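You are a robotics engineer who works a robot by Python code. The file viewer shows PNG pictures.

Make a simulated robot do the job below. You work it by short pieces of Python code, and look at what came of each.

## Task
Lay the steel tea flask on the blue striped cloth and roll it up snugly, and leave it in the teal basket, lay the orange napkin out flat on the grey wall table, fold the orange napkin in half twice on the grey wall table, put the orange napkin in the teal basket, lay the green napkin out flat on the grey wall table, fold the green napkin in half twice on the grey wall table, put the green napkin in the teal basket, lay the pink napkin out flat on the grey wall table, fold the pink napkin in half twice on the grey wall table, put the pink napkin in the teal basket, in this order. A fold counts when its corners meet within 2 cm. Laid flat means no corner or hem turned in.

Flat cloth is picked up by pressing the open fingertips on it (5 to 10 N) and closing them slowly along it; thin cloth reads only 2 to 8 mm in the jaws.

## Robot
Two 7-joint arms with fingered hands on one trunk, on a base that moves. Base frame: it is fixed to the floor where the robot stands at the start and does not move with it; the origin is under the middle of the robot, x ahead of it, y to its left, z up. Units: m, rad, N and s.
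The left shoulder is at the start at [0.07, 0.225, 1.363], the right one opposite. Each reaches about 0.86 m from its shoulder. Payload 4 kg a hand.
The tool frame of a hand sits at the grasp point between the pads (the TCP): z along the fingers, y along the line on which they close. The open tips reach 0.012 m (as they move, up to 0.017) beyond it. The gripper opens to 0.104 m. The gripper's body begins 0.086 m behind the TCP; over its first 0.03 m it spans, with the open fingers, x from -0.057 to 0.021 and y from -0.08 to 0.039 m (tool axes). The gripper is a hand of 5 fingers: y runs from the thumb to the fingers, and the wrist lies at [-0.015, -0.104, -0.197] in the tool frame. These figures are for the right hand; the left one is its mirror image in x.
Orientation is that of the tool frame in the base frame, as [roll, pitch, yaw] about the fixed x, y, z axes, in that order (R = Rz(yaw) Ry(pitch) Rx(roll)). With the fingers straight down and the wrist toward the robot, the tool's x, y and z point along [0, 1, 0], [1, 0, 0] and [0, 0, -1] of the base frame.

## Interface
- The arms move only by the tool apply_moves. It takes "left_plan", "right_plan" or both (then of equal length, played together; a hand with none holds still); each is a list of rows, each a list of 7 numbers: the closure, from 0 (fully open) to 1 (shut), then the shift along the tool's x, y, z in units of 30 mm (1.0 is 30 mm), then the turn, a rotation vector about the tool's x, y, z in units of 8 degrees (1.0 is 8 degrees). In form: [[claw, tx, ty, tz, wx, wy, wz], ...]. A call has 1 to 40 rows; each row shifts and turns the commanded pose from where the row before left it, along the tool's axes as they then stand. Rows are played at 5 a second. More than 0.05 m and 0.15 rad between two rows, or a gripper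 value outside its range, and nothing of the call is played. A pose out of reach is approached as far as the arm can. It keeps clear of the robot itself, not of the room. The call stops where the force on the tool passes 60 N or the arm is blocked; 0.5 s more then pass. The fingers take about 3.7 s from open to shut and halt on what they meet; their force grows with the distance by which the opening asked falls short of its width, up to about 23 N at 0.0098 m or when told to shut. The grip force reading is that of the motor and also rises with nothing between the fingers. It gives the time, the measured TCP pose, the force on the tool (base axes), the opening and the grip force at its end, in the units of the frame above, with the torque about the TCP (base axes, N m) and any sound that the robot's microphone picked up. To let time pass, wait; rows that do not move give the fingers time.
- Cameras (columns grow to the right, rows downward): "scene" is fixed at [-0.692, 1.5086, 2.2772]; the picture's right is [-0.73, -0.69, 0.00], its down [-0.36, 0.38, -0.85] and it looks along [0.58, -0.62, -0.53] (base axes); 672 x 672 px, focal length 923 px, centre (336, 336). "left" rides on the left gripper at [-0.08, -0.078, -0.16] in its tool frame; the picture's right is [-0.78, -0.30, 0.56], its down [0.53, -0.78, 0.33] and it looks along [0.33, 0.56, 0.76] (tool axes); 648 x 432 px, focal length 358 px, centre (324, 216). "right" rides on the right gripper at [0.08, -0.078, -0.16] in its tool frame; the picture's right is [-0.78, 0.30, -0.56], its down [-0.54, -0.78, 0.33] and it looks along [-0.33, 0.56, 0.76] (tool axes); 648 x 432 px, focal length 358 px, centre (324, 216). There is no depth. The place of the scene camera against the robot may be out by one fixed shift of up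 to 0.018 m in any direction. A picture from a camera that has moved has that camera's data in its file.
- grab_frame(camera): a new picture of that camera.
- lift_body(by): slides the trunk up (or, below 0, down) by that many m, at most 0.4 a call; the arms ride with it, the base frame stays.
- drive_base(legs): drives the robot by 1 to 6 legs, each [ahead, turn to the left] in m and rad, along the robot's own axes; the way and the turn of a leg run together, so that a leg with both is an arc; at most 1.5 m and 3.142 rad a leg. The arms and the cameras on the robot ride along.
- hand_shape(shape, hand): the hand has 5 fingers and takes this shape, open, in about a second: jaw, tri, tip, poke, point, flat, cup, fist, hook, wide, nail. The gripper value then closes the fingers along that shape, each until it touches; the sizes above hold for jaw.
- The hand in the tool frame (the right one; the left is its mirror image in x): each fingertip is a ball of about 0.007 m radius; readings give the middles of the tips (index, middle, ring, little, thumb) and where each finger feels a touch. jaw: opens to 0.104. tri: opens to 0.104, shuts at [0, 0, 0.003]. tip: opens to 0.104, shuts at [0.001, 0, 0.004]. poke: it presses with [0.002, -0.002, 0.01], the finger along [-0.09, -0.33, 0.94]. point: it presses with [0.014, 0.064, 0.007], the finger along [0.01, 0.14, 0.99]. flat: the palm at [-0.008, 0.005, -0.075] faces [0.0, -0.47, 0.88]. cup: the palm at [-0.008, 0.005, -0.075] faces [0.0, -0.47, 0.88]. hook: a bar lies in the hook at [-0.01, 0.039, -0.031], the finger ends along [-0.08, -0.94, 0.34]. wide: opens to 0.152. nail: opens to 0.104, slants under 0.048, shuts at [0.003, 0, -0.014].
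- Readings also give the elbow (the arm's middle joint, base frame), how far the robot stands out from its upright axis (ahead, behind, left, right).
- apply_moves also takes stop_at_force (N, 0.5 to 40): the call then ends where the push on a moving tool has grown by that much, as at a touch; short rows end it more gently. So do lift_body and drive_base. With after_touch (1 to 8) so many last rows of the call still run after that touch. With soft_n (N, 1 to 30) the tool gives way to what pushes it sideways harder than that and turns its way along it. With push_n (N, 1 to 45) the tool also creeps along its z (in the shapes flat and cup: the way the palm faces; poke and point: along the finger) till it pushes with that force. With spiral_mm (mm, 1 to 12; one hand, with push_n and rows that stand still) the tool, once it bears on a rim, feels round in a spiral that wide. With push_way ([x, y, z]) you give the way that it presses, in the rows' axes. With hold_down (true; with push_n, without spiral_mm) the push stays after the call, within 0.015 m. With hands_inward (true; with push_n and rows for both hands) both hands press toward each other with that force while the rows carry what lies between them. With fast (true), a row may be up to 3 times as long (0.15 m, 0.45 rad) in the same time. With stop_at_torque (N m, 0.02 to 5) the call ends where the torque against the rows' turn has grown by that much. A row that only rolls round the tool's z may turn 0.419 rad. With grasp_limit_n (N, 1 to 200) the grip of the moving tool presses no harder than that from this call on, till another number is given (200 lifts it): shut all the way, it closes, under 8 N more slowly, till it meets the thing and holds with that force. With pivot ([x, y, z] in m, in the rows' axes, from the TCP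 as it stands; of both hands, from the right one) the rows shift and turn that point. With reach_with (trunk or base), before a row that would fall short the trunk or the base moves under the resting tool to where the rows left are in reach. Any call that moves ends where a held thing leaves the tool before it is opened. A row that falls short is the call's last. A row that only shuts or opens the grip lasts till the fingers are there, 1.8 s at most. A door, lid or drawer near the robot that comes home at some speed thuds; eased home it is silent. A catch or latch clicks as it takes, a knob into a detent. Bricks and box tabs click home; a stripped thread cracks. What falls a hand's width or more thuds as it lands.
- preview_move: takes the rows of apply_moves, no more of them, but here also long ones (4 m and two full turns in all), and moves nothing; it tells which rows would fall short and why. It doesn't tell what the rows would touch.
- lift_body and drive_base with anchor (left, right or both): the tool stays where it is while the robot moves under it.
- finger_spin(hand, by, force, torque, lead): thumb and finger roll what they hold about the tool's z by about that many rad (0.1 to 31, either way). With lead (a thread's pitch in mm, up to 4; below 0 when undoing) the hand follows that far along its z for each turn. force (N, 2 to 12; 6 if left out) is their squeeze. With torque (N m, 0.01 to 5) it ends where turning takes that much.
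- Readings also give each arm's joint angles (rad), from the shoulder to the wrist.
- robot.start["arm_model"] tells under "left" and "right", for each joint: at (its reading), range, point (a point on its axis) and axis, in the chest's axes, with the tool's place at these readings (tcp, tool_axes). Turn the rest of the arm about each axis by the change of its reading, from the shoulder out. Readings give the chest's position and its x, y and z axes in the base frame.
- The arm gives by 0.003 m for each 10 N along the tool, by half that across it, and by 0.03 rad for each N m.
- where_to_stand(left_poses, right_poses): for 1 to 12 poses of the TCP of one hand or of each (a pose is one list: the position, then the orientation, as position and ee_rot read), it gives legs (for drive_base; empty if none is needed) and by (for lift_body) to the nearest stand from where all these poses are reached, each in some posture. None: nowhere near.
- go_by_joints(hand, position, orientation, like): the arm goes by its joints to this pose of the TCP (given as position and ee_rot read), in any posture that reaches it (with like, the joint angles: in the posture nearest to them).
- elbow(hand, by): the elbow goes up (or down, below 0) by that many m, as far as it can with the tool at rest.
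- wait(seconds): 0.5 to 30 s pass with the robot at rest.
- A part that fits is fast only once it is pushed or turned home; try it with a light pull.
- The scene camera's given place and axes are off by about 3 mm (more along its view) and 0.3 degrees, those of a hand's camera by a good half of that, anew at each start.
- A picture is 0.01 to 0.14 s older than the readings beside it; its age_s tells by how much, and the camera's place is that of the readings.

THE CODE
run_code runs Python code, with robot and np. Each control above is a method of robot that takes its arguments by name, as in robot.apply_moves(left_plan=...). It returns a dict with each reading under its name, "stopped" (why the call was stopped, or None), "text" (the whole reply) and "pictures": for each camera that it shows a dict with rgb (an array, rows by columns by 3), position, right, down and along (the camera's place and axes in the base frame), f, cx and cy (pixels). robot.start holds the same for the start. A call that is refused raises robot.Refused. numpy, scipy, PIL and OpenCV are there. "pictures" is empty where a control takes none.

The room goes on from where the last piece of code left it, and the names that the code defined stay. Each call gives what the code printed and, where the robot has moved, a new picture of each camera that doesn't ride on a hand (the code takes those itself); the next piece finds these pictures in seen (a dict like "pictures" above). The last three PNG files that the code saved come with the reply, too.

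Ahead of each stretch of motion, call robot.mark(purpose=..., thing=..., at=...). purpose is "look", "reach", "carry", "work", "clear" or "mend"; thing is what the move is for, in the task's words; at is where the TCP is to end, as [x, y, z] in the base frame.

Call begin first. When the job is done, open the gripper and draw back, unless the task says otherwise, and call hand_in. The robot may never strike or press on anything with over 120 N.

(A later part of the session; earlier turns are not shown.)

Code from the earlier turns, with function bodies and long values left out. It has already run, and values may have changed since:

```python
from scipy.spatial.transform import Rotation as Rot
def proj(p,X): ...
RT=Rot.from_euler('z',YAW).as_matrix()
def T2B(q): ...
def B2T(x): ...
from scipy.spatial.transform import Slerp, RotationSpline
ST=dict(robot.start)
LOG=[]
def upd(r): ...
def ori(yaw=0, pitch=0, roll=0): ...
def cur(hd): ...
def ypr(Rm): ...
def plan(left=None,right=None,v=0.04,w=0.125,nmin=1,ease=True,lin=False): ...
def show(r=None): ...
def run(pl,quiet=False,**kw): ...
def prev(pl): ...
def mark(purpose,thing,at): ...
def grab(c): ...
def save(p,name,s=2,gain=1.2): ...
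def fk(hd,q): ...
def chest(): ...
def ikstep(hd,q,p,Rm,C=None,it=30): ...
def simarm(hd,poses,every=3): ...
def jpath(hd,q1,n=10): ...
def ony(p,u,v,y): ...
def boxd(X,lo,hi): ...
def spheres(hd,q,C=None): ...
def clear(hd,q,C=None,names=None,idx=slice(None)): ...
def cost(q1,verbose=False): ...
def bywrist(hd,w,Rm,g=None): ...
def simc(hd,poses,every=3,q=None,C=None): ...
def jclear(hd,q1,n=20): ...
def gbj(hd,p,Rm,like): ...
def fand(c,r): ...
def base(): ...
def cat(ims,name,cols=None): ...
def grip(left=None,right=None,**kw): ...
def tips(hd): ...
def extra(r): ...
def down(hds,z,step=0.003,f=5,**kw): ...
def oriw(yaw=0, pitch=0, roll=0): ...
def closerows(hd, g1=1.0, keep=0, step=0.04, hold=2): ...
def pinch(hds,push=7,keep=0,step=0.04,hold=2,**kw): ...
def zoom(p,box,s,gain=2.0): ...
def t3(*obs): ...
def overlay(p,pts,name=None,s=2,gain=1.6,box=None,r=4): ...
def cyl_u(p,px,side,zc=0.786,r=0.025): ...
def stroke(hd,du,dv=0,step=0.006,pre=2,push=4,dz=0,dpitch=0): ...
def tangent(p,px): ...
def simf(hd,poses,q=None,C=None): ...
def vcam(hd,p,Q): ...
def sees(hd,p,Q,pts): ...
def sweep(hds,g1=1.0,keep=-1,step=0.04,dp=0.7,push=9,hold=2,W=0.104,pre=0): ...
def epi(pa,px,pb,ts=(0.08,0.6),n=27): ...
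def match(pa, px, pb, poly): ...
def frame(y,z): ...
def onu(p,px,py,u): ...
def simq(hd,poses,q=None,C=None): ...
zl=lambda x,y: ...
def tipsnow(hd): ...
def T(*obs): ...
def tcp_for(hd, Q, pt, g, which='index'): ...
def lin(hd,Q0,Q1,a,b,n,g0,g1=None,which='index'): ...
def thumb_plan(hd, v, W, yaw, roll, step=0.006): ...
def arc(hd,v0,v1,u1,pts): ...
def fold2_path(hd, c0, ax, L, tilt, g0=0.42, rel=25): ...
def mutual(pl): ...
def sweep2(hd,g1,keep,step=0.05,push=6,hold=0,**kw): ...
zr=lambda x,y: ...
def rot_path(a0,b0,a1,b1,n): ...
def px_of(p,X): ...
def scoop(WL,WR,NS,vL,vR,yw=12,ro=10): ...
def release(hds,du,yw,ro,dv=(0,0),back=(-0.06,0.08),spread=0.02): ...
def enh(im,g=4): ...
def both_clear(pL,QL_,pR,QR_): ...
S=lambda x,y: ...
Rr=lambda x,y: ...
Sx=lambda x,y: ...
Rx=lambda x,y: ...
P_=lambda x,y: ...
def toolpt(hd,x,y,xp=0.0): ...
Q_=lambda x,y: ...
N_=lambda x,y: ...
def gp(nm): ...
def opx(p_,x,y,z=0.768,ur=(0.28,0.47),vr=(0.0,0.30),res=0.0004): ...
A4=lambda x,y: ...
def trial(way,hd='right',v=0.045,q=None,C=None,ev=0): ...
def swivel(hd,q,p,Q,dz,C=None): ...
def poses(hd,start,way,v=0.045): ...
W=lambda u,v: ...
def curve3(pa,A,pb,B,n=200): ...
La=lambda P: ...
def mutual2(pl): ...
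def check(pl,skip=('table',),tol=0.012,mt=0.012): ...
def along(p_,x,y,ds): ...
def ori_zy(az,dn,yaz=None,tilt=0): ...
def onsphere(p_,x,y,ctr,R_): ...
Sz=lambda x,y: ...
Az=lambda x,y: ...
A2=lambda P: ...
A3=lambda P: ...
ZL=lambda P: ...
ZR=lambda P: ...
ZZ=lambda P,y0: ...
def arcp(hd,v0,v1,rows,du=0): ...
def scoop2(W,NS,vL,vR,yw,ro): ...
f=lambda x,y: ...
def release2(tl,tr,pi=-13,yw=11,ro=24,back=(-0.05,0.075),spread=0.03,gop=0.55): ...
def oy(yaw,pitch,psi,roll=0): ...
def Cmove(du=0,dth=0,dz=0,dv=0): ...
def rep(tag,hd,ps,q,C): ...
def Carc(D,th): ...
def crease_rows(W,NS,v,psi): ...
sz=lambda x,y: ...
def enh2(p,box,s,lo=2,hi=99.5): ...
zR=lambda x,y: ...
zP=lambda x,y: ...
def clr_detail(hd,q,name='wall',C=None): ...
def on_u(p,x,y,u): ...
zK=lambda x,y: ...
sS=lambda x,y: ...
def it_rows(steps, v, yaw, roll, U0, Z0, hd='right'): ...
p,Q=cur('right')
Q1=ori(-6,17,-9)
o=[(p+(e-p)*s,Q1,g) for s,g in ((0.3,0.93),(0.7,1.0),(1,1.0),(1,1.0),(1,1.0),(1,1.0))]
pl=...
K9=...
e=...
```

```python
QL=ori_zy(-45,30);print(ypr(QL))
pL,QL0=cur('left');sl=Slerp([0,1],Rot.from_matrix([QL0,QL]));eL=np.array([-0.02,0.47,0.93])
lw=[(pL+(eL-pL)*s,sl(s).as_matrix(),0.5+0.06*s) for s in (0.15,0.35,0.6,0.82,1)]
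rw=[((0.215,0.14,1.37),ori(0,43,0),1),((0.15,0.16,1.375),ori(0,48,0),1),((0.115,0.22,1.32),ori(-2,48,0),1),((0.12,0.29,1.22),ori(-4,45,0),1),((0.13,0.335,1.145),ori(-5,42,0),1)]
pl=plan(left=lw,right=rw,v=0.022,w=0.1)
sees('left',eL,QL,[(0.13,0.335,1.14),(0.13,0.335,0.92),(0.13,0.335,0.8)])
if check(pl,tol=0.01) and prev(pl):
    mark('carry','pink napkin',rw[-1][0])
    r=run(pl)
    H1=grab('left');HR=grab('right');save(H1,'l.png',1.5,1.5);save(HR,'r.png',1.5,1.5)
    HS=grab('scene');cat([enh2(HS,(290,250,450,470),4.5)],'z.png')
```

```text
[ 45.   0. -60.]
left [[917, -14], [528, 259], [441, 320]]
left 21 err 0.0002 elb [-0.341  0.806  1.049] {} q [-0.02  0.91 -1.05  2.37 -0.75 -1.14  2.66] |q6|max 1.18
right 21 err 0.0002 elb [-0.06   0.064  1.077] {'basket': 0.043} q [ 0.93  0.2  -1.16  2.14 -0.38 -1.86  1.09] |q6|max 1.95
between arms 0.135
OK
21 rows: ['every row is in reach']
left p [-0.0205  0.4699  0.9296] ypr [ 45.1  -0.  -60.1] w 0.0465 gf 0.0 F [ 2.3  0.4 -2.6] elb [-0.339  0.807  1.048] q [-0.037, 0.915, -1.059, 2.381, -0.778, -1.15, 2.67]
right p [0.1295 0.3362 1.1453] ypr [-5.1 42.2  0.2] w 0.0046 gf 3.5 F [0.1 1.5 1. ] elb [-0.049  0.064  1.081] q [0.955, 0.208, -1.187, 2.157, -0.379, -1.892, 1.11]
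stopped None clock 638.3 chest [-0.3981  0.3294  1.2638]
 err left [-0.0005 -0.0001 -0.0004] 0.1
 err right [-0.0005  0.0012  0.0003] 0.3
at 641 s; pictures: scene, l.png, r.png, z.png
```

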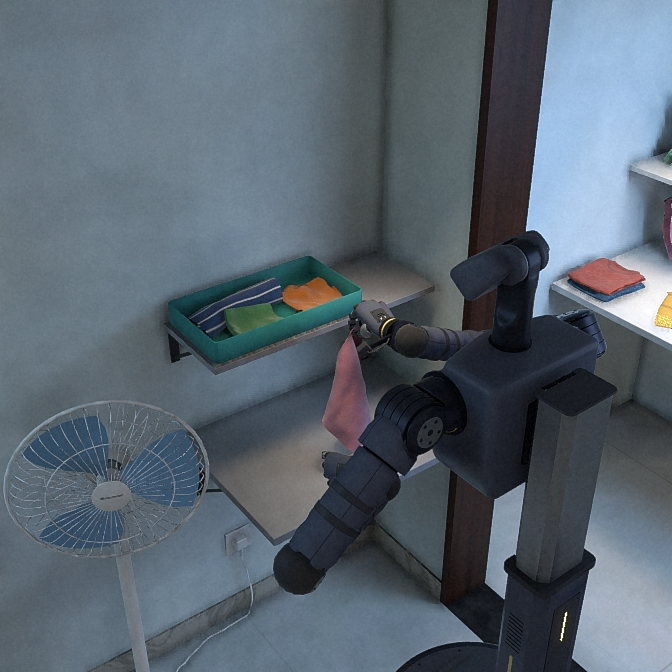

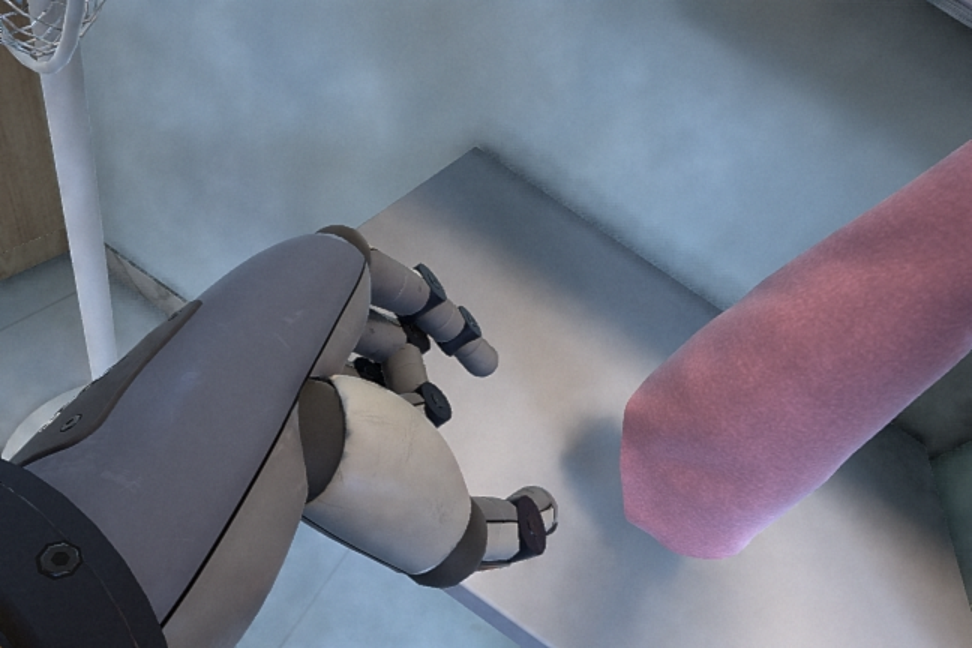

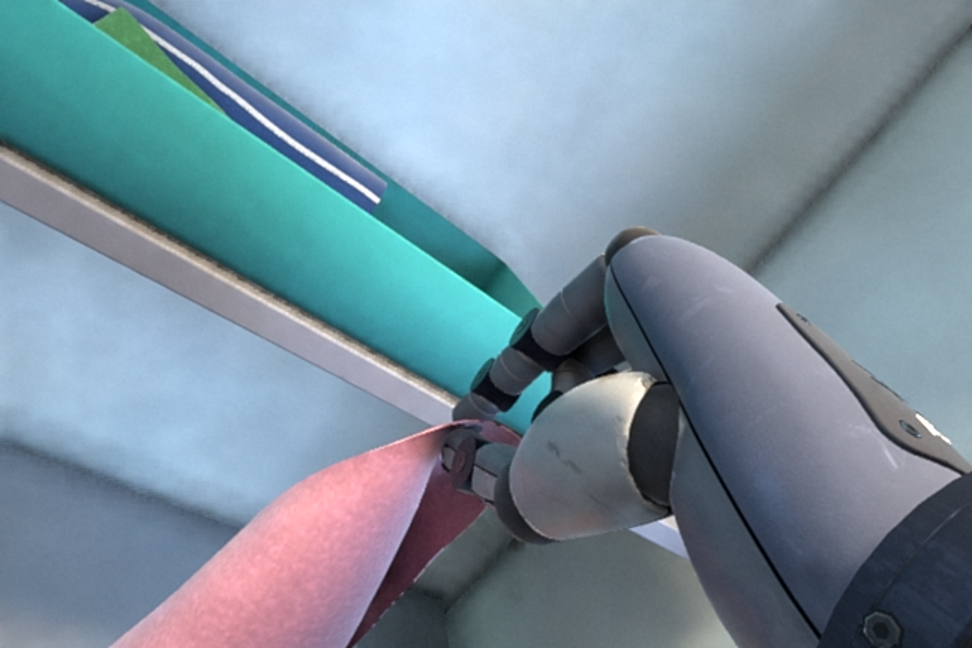

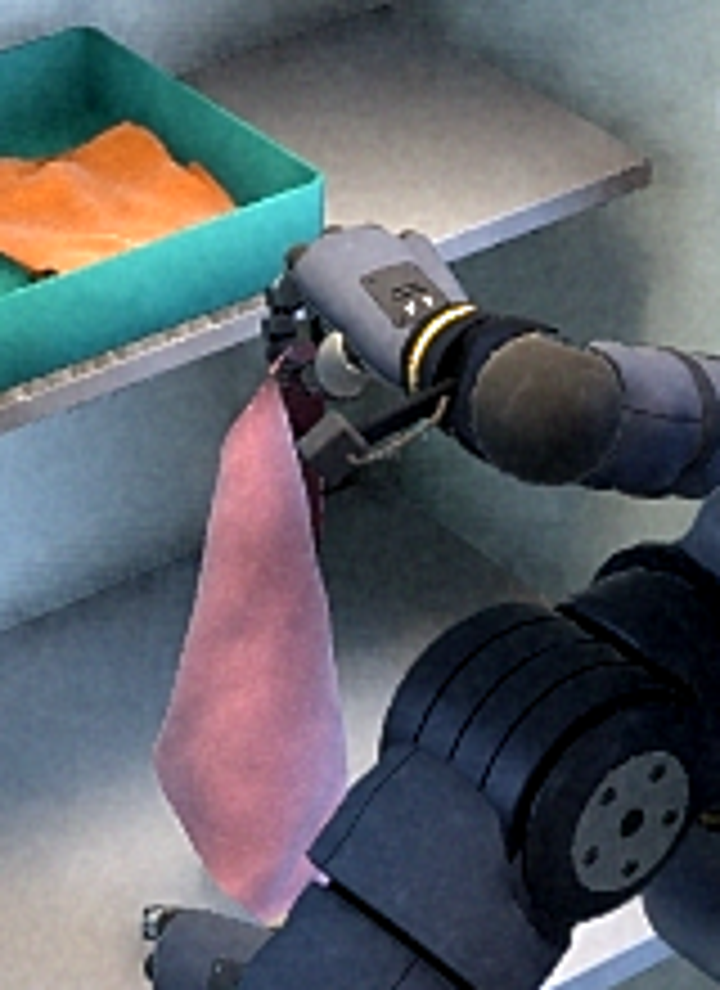

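```python
ti=tips('left')[0];print(proj(HS,T2B(ti)),proj(HS,T2B(tips('right')[0])),(290+283/4.5,250+352/4.5))
off=np.array([1.0,2.8])
sz=lambda x,y:tuple(np.array([290+x/4.5,250+y/4.5])+off)
pr=(tips('right')[0]+tips('right')[4])/2
for nm,a,b in (('B',(155,755),(627,405)),('low',(270,925),(628,520)),('low2',(270,925),(700,558)),('low3',(205,880),(628,520)),('low4',(325,882),(735,555))):
    x,e=T((HS,*sz(*a)),(H1,*f(*b)));print(nm,x,round(np.linalg.norm(x-pr),3),e)
cat([enh2(H1,(390,200,620,400),5)],'z.png')
```

```text
[330.9339 457.1665] [349.975  331.0337] (352.8888888888889, 328.22222222222223)
B [0.1529 0.3888 0.8606] 0.287 [0.0293 0.0293]
low [0.1062 0.3463 0.7824] 0.36 [0.0064 0.0064]
low2 [0.1743 0.2681 0.7132] 0.437 [0.0278 0.0278]
low3 [0.0944 0.3752 0.8239] 0.322 [0.0283 0.0283]
low4 [-0.1215  0.4793  1.0446] 0.304 [0.016 0.016]
at 641 s; pictures: z.png
```

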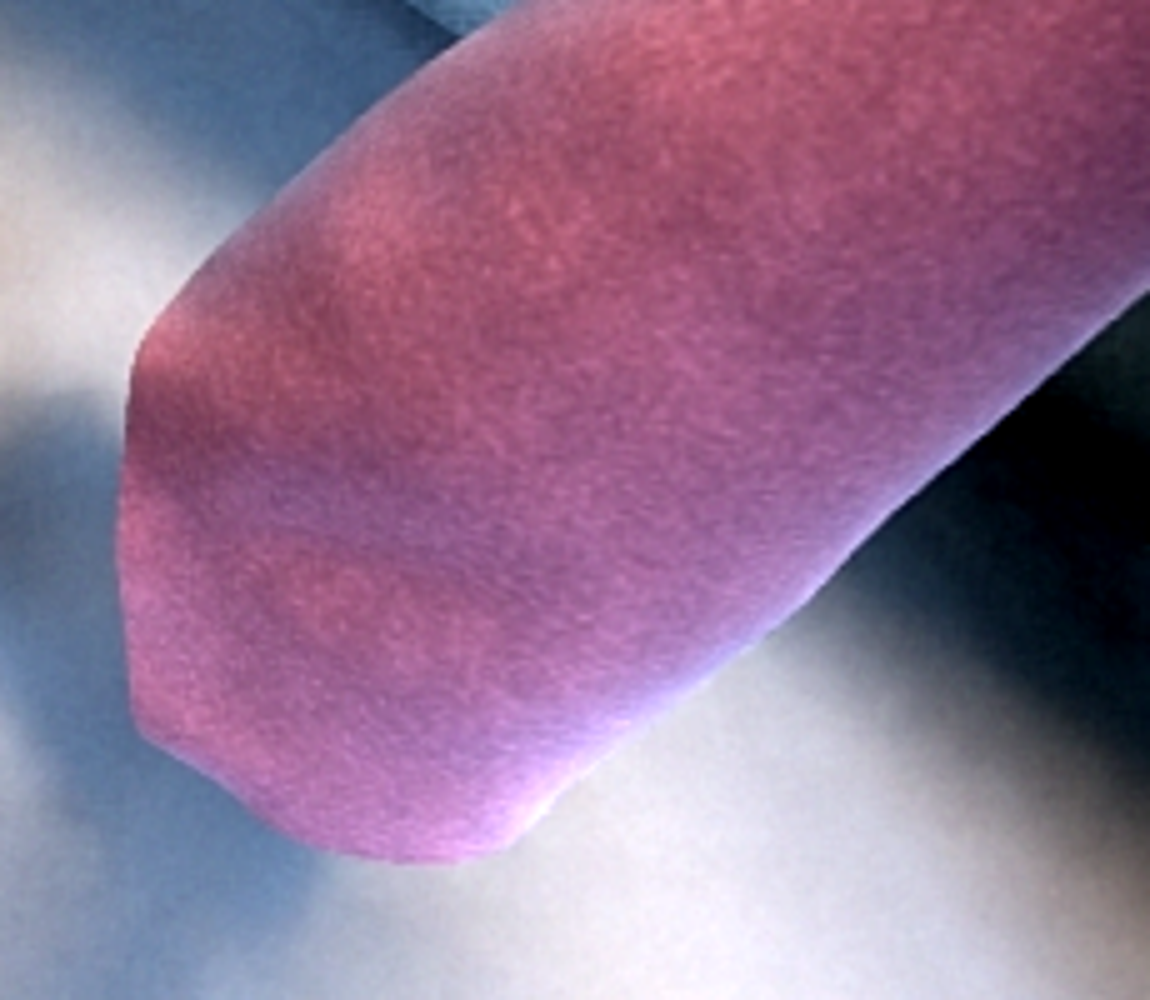

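```python
r=upd(robot.wait(seconds=2));show()
H1=grab('left');HS=grab('scene');HR=grab('right')
save(H1,'l.png',1.5,1.5);save(HR,'r.png',1.5,1.5);cat([enh2(HS,(290,290,420,480),5.5)],'z.png')
```

```text
left p [-0.0204  0.47    0.9295] ypr [ 45.1   0.  -60. ] w 0.0471 gf 0.1 F [ 2.4 -0.1 -2.4] elb [-0.339  0.807  1.048] q [-0.037, 0.915, -1.059, 2.381, -0.778, -1.15, 2.669]
right p [0.1297 0.3361 1.1452] ypr [-5.  42.1  0.2] w 0.0046 gf 3.2 F [-0.   1.6  0.4] elb [-0.05   0.063  1.081] q [0.955, 0.208, -1.187, 2.157, -0.379, -1.89, 1.11]
stopped None clock 646.5 chest [-0.398   0.3297  1.2638]
at 648 s; pictures: scene, l.png, r.png, z.png
```

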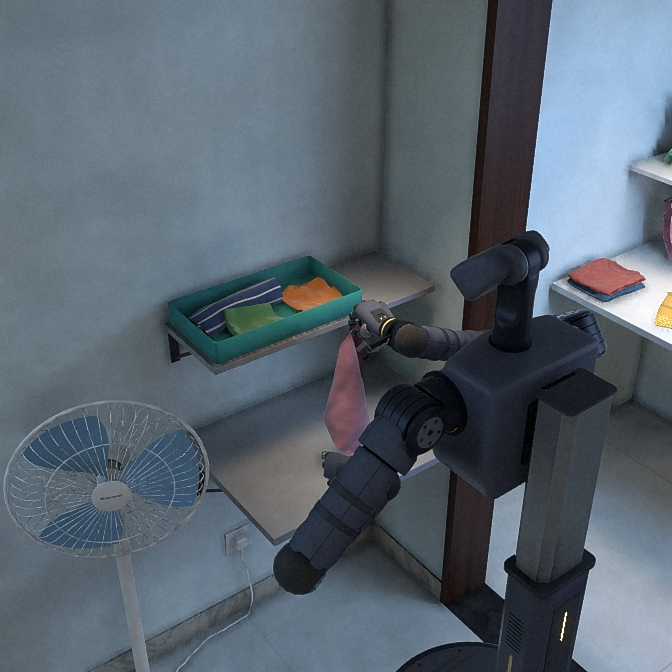

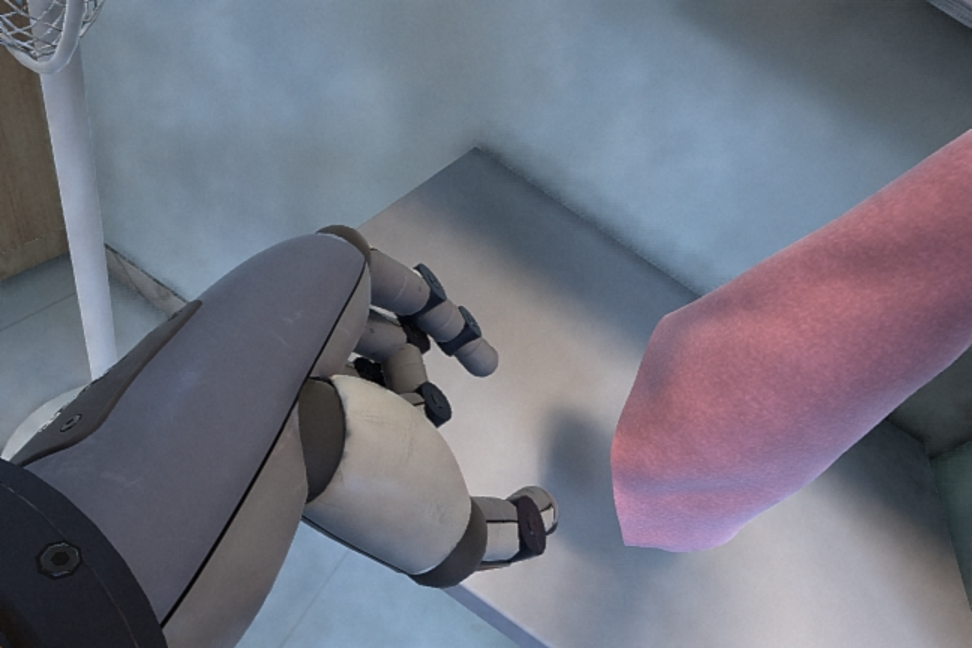

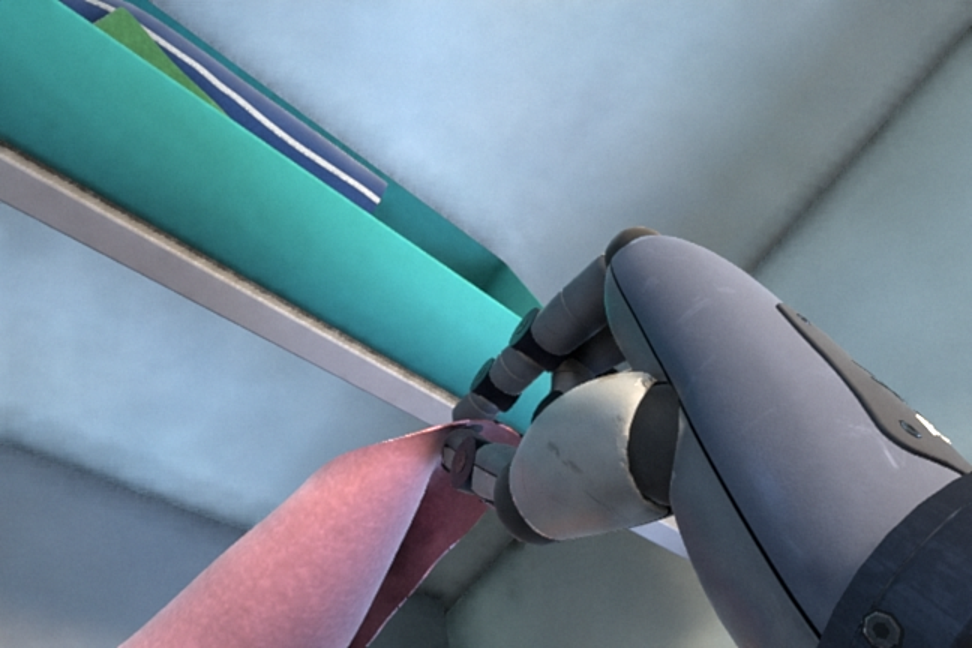

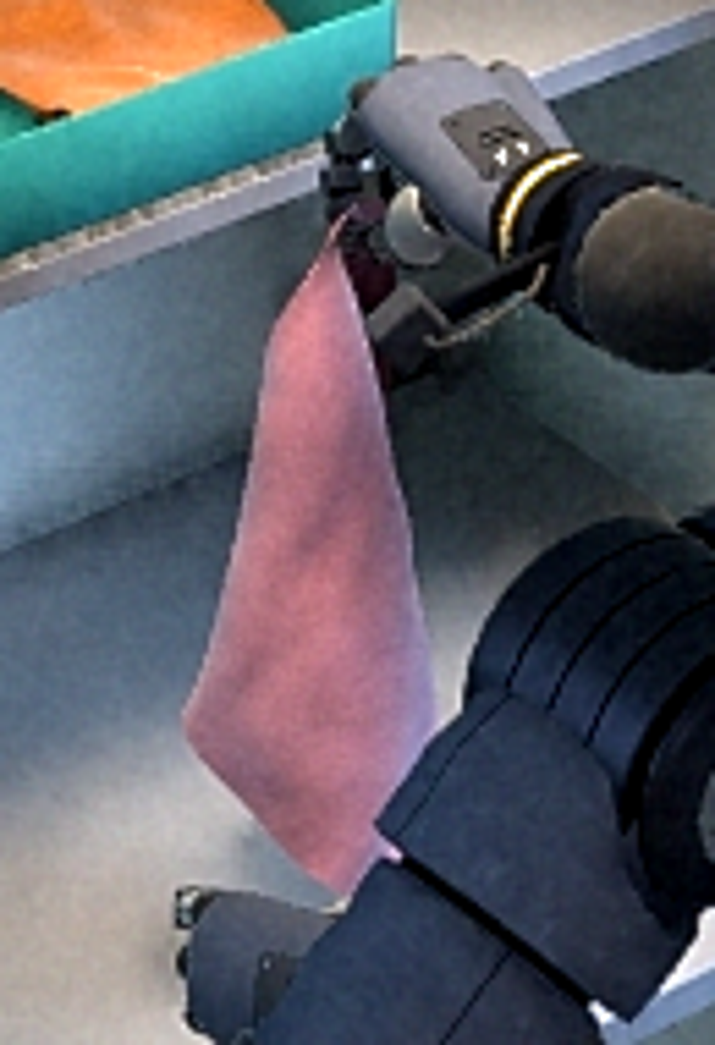

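```python
r=upd(robot.wait(seconds=4))
SEQ=[grab('left') for i in range(6)];SQS=[grab('scene') for i in range(4)]
cat([zoom(x,(370,80,648,400),2,1.7) for x in SEQ],'z.png',3)
cat([enh2(x,(300,310,400,470),4.5) for x in SQS],'s.png',4)
```

```text
at 661 s; pictures: scene, z.png, s.png
```

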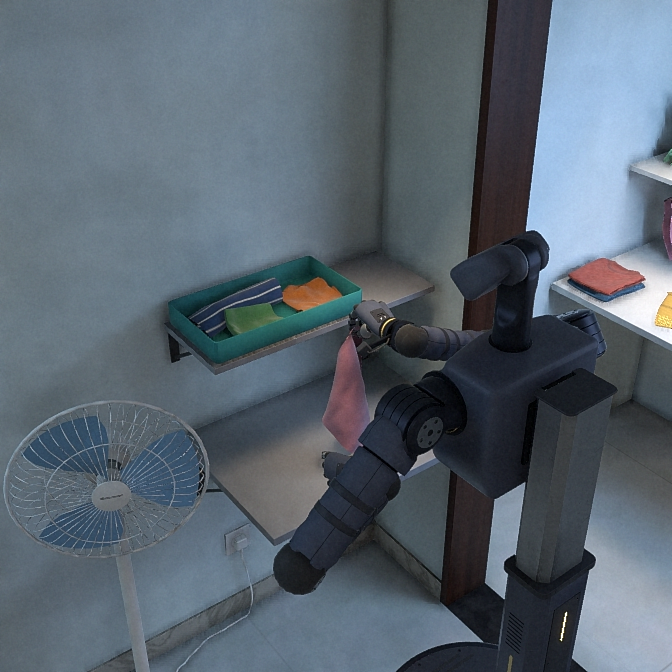

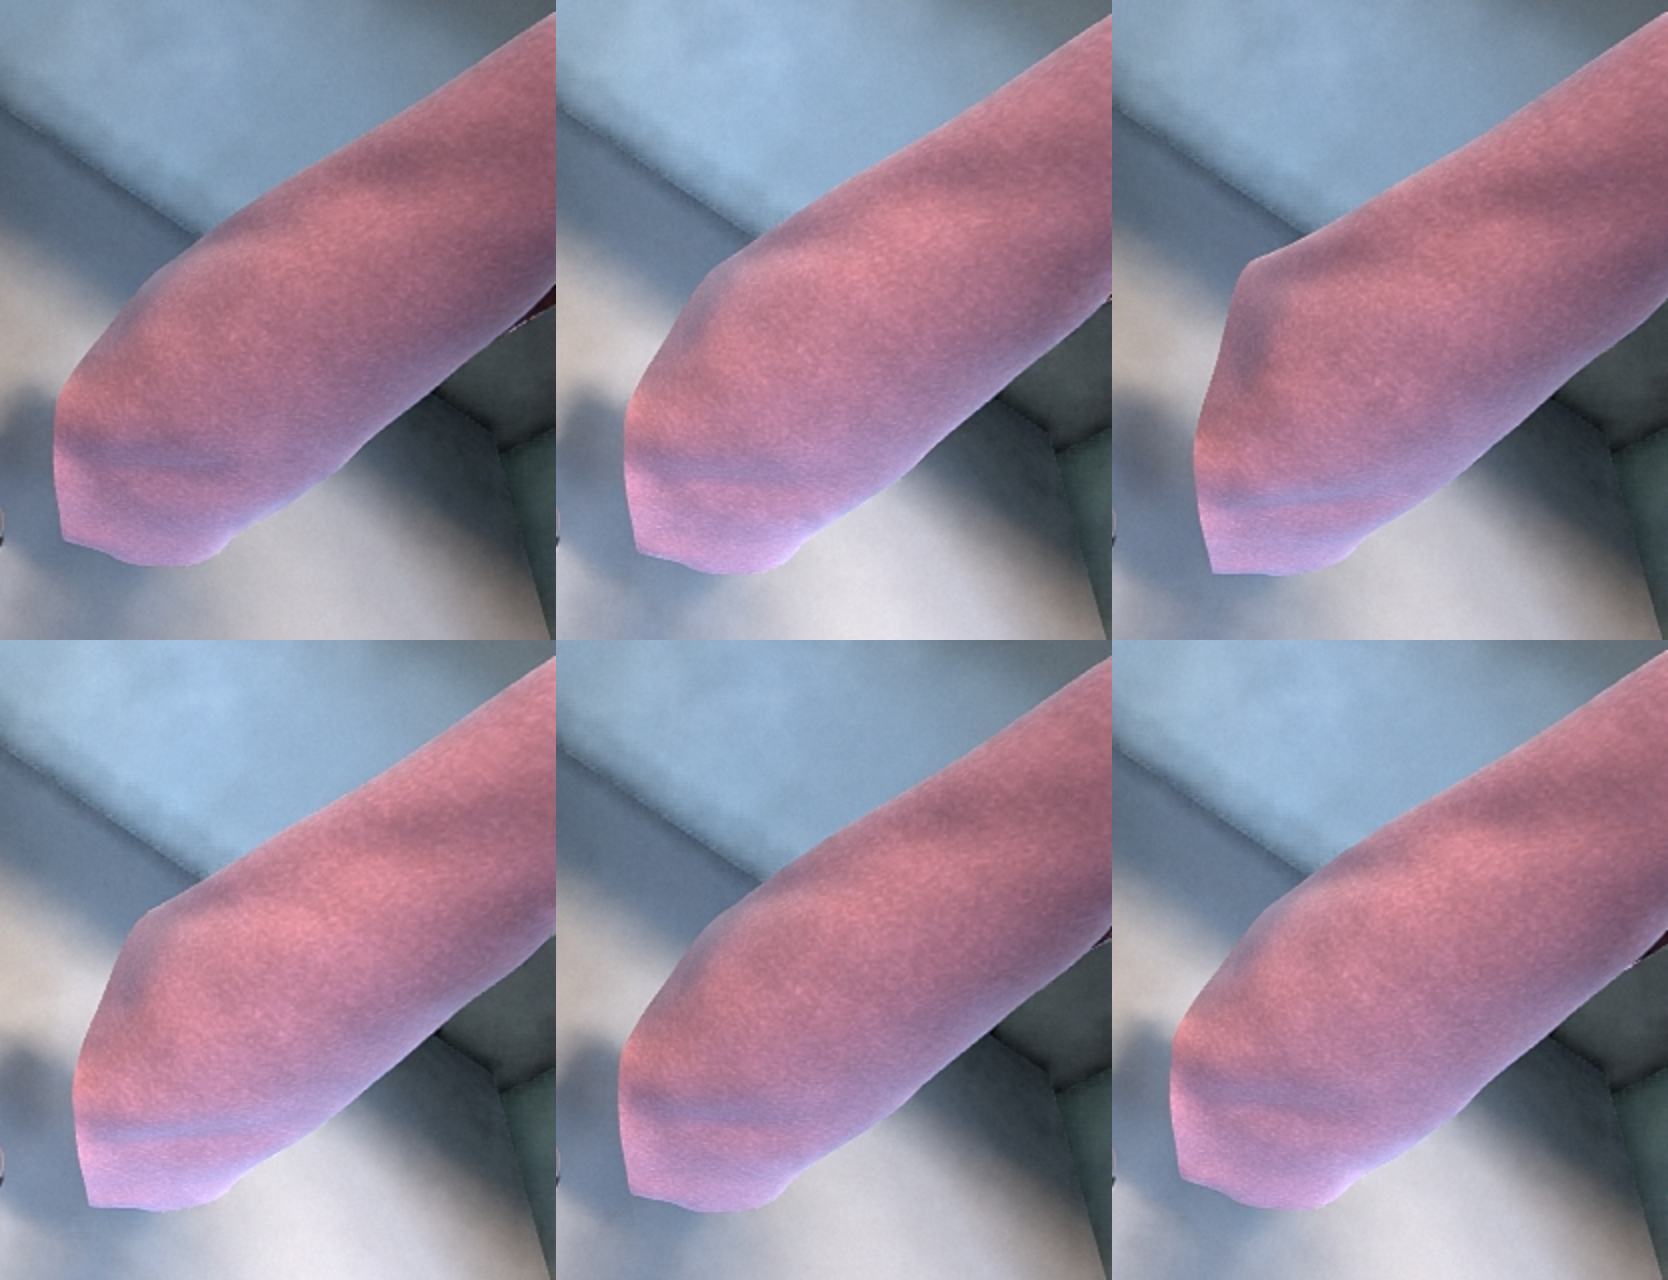

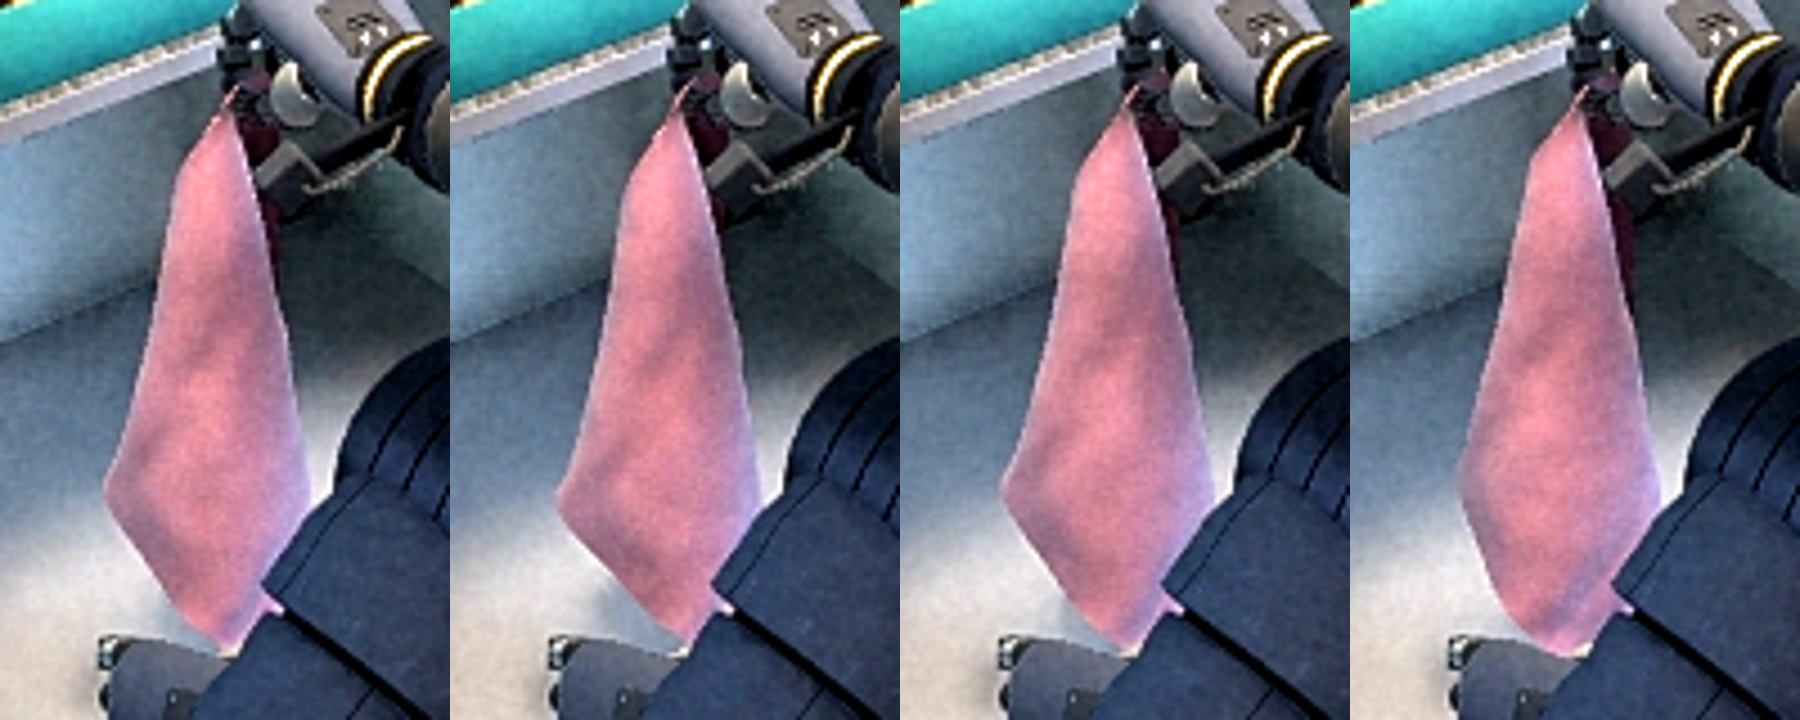

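```python
off=np.array([-1.0,2.8])
for sp,lp in (((SQS[1],300+106/4.5,310+500/4.5),(SEQ[2],436.5,212.5)),((SQS[3],300+110/4.5,310+485/4.5),(SEQ[0],370+160/2,80+272/2)),((SQS[0],300+228/4.5,310+652/4.5),(SEQ[0],370+63/2,80+540/2))):
    x,e=T((sp[0],sp[1]+off[0],sp[2]+off[1]),lp);print(x,round(np.linalg.norm(x-pr),3),e)
print(pr,B2T(SEQ[0]['position']),B2T(HS['position']))
cat([enh2(HR,(60,260,380,432),5)],'z.png')
```

```text
[0.1372 0.418  0.9065] 0.249 [0.0016 0.0016]
[0.1557 0.4023 0.8994] 0.252 [0.0008 0.0008]
[0.0476 0.39   0.8426] 0.315 [0.0103 0.0103]
[0.1294 0.3375 1.1418] [-0.145   0.4856  1.0794] [-1.3383  1.4417  2.2772]
at 661 s; pictures: z.png
```

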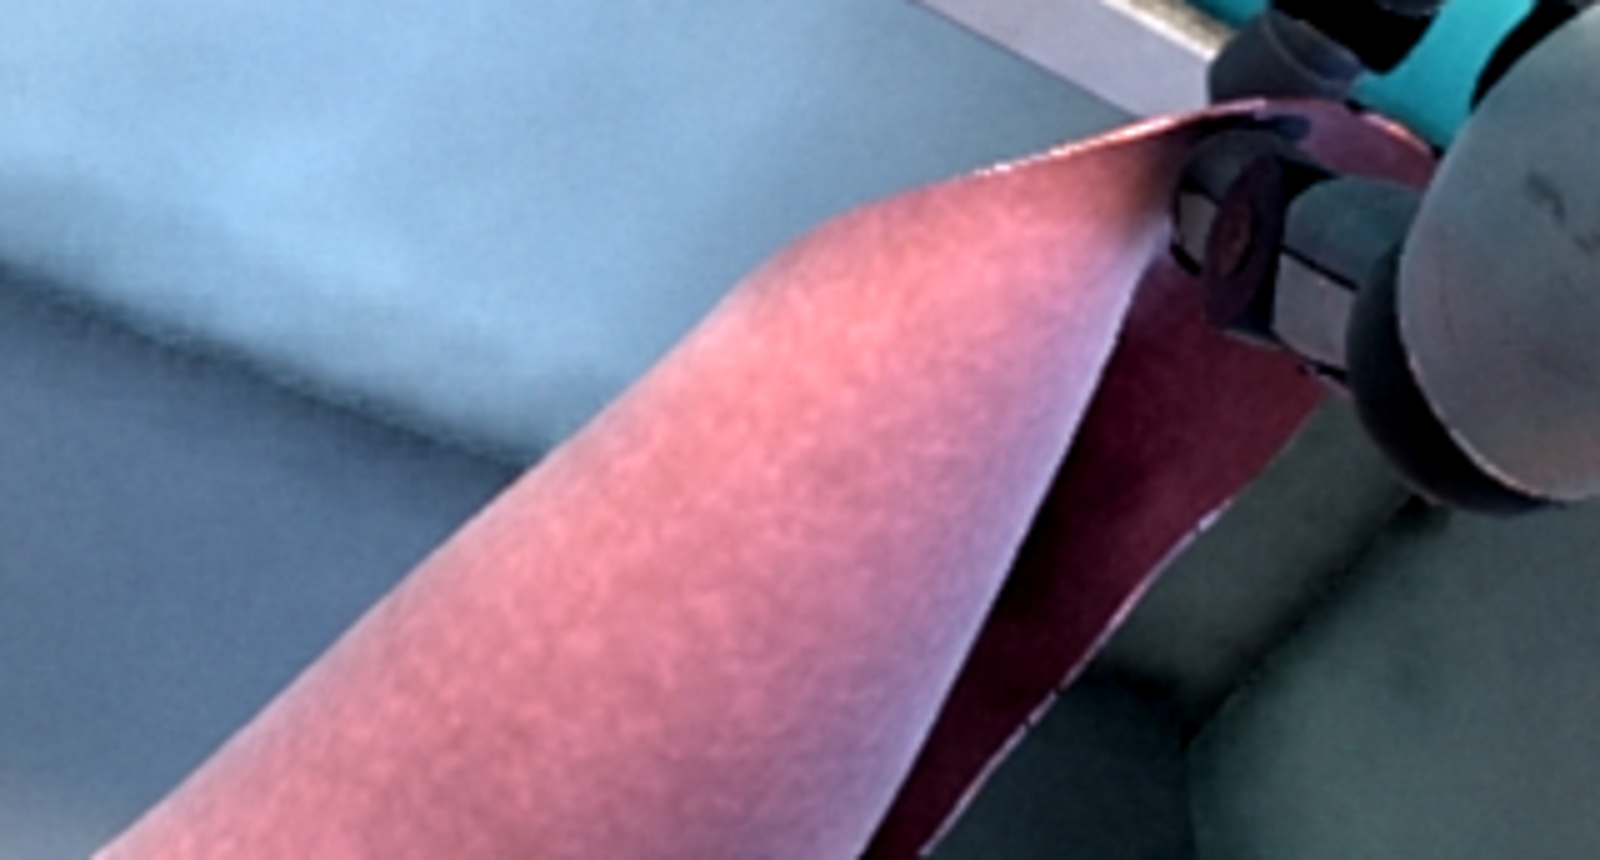

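```python
QL2=ori_zy(-95,28);eL2=np.array([0.06,0.515,0.94])
pL,QL0=cur('left');sl=Slerp([0,1],Rot.from_matrix([QL0,QL2]))
lw=[(pL+(eL2-pL)*s+np.array([0,0.015,0])*np.sin(np.pi*s),sl(s).as_matrix(),0.56) for s in (0.33,0.66,1)]
rw=[((0.115,0.333,1.145),ori(20,42,0),1),((0.105,0.331,1.145),ori(45,42,0),1),((0.10,0.33,1.145),ori(70,42,0),1)]
pl=plan(left=lw,right=rw,v=0.02,w=0.085)
sees('left',eL2,QL2,[(0.10,0.33,1.14),(0.065,0.39,0.90),(0.10,0.33,0.8)])
if check(pl,tol=0.01) and prev(pl):
    mark('reach','second corner of the pink napkin',(0.065,0.39,0.92))
    r=run(pl);r=upd(robot.wait(seconds=1.5))
    H1=grab('left');HS=grab('scene');H2=grab('left');HR=grab('right')
    cat([zoom(H1,(0,0,648,432),1.4,1.6),zoom(H2,(0,0,648,432),1.4,1.6)],'l.png');save(HR,'r.png',1.2,1.5)
    cat([enh2(HS,(290,290,420,480),5.5)],'z.png')
```

```text
left [[761, -26], [434, 280], [397, 291]]
left 17 err 0.0001 elb [-0.273  0.854  1.14 ] {'fan': 0.033} q [ 0.48  1.17 -1.03  1.82 -0.62  0.32  2.82] |q6|max 1.1
right 17 err 0.0001 elb [-0.101 -0.118  1.346] {'basket': 0.045} q [ 1.97  0.82 -2.22  2.02  1.24  0.25  0.41] |q6|max 1.83
between arms 0.135
OK
17 rows: ['every row is in reach']
left p [0.0611 0.5156 0.9399] ypr [ -4.5  -0.4 -62.1] w 0.0471 gf 0.1 F [ 0.4 -0.1 -1.2] elb [-0.261  0.86   1.153] q [0.574, 1.201, -1.164, 1.841, -0.442, 0.283, 2.67]
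right p [0.1006 0.3291 1.1458] ypr [70.  42.2  0.2] w 0.0044 gf 3.8 F [0.  1.3 0.5] elb [-0.097 -0.122  1.345] q [1.977, 0.838, -2.215, 2.046, 1.278, 0.243, 0.367]
stopped None clock 669.2 chest [-0.398   0.3298  1.2638]
 err left [ 0.0011  0.0006 -0.0001] 0.2
 err right [ 0.0006 -0.0009  0.0008] 0.3
at 673 s; pictures: scene, l.png, r.png, z.png
```

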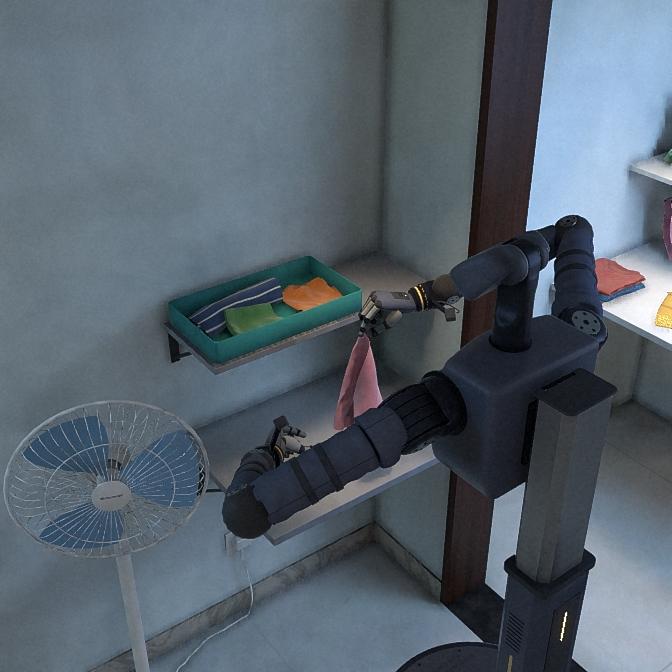

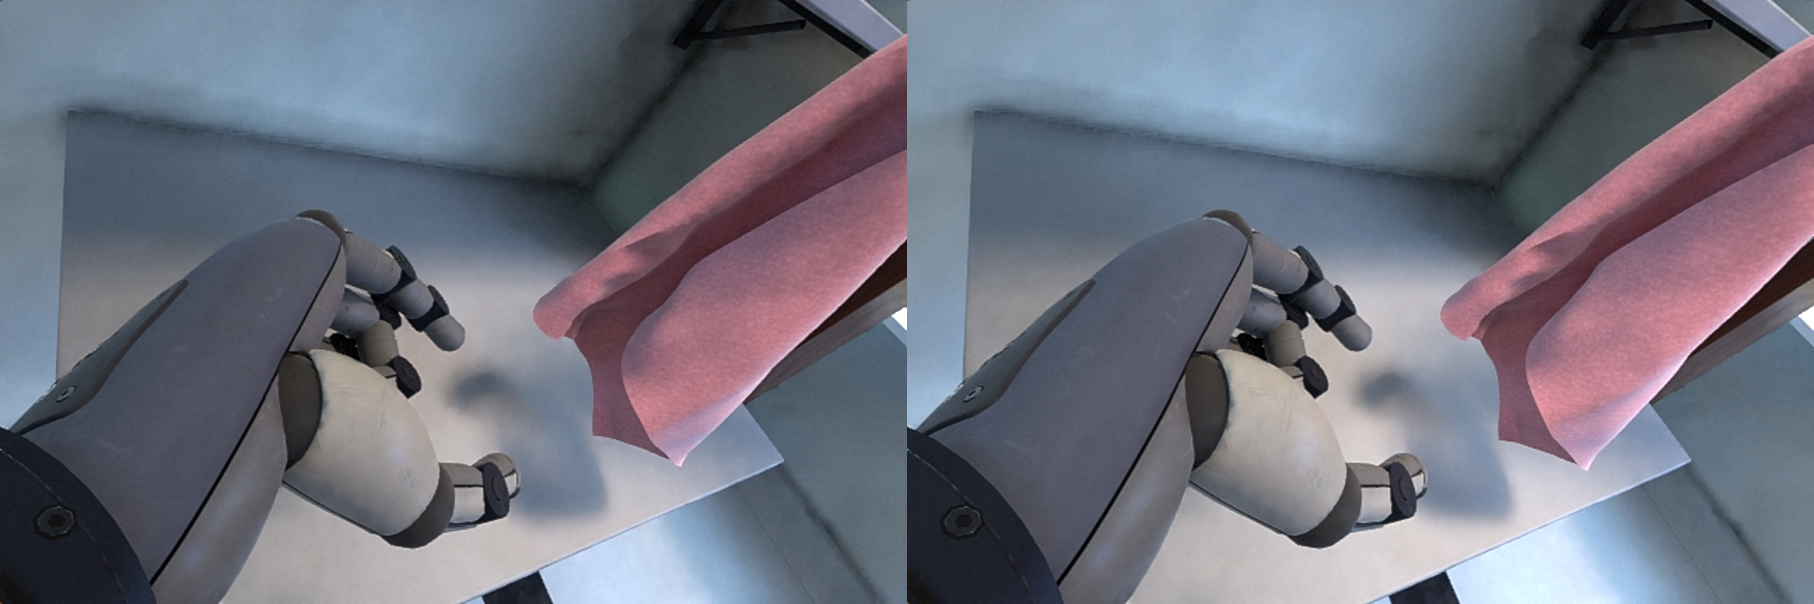

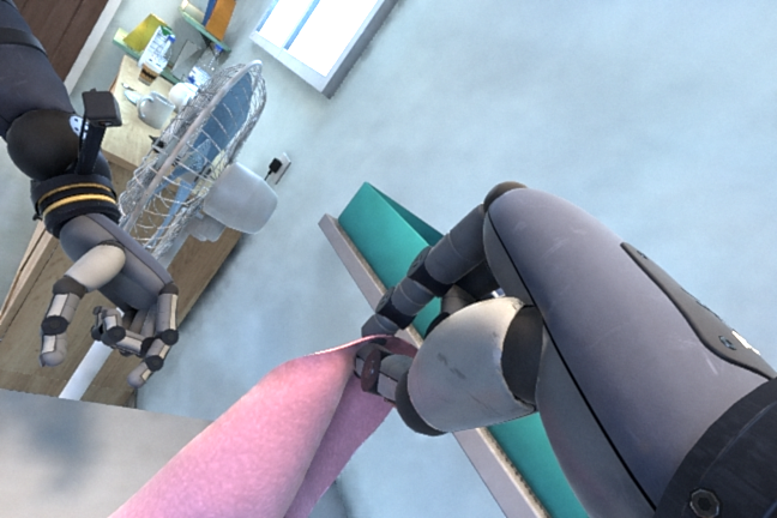

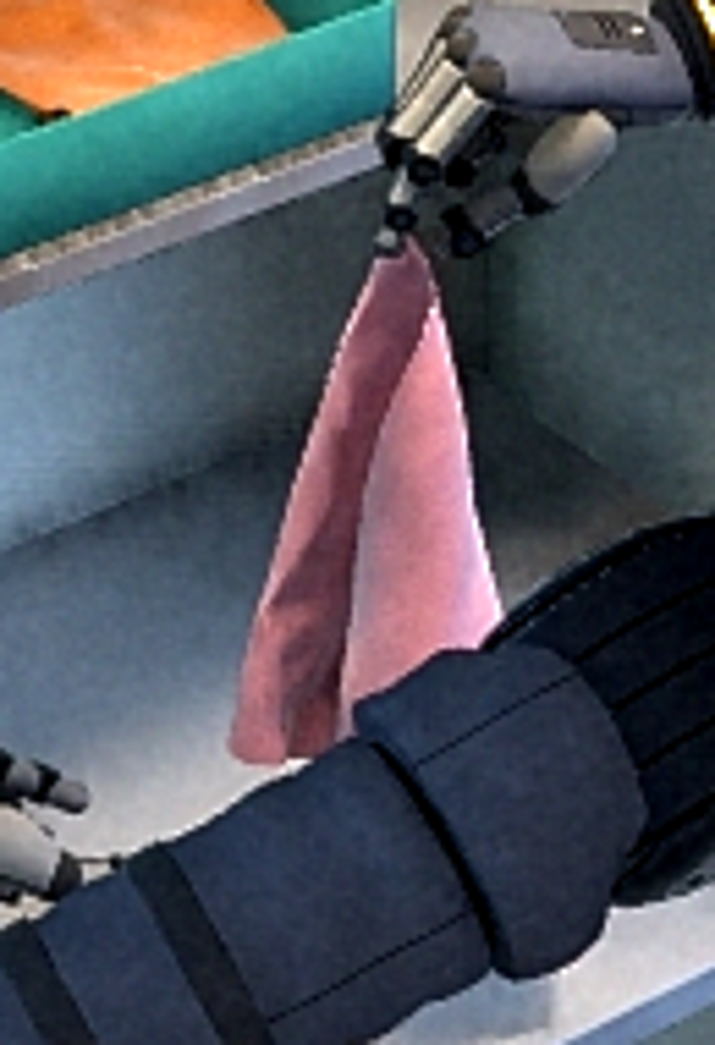

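```python
SEQ=[grab('left') for i in range(4)]
cat([enh2(x,(370,90,648,350),3.5) for x in SEQ],'z.png',2)
```

```text
at 674 s; pictures: z.png
```

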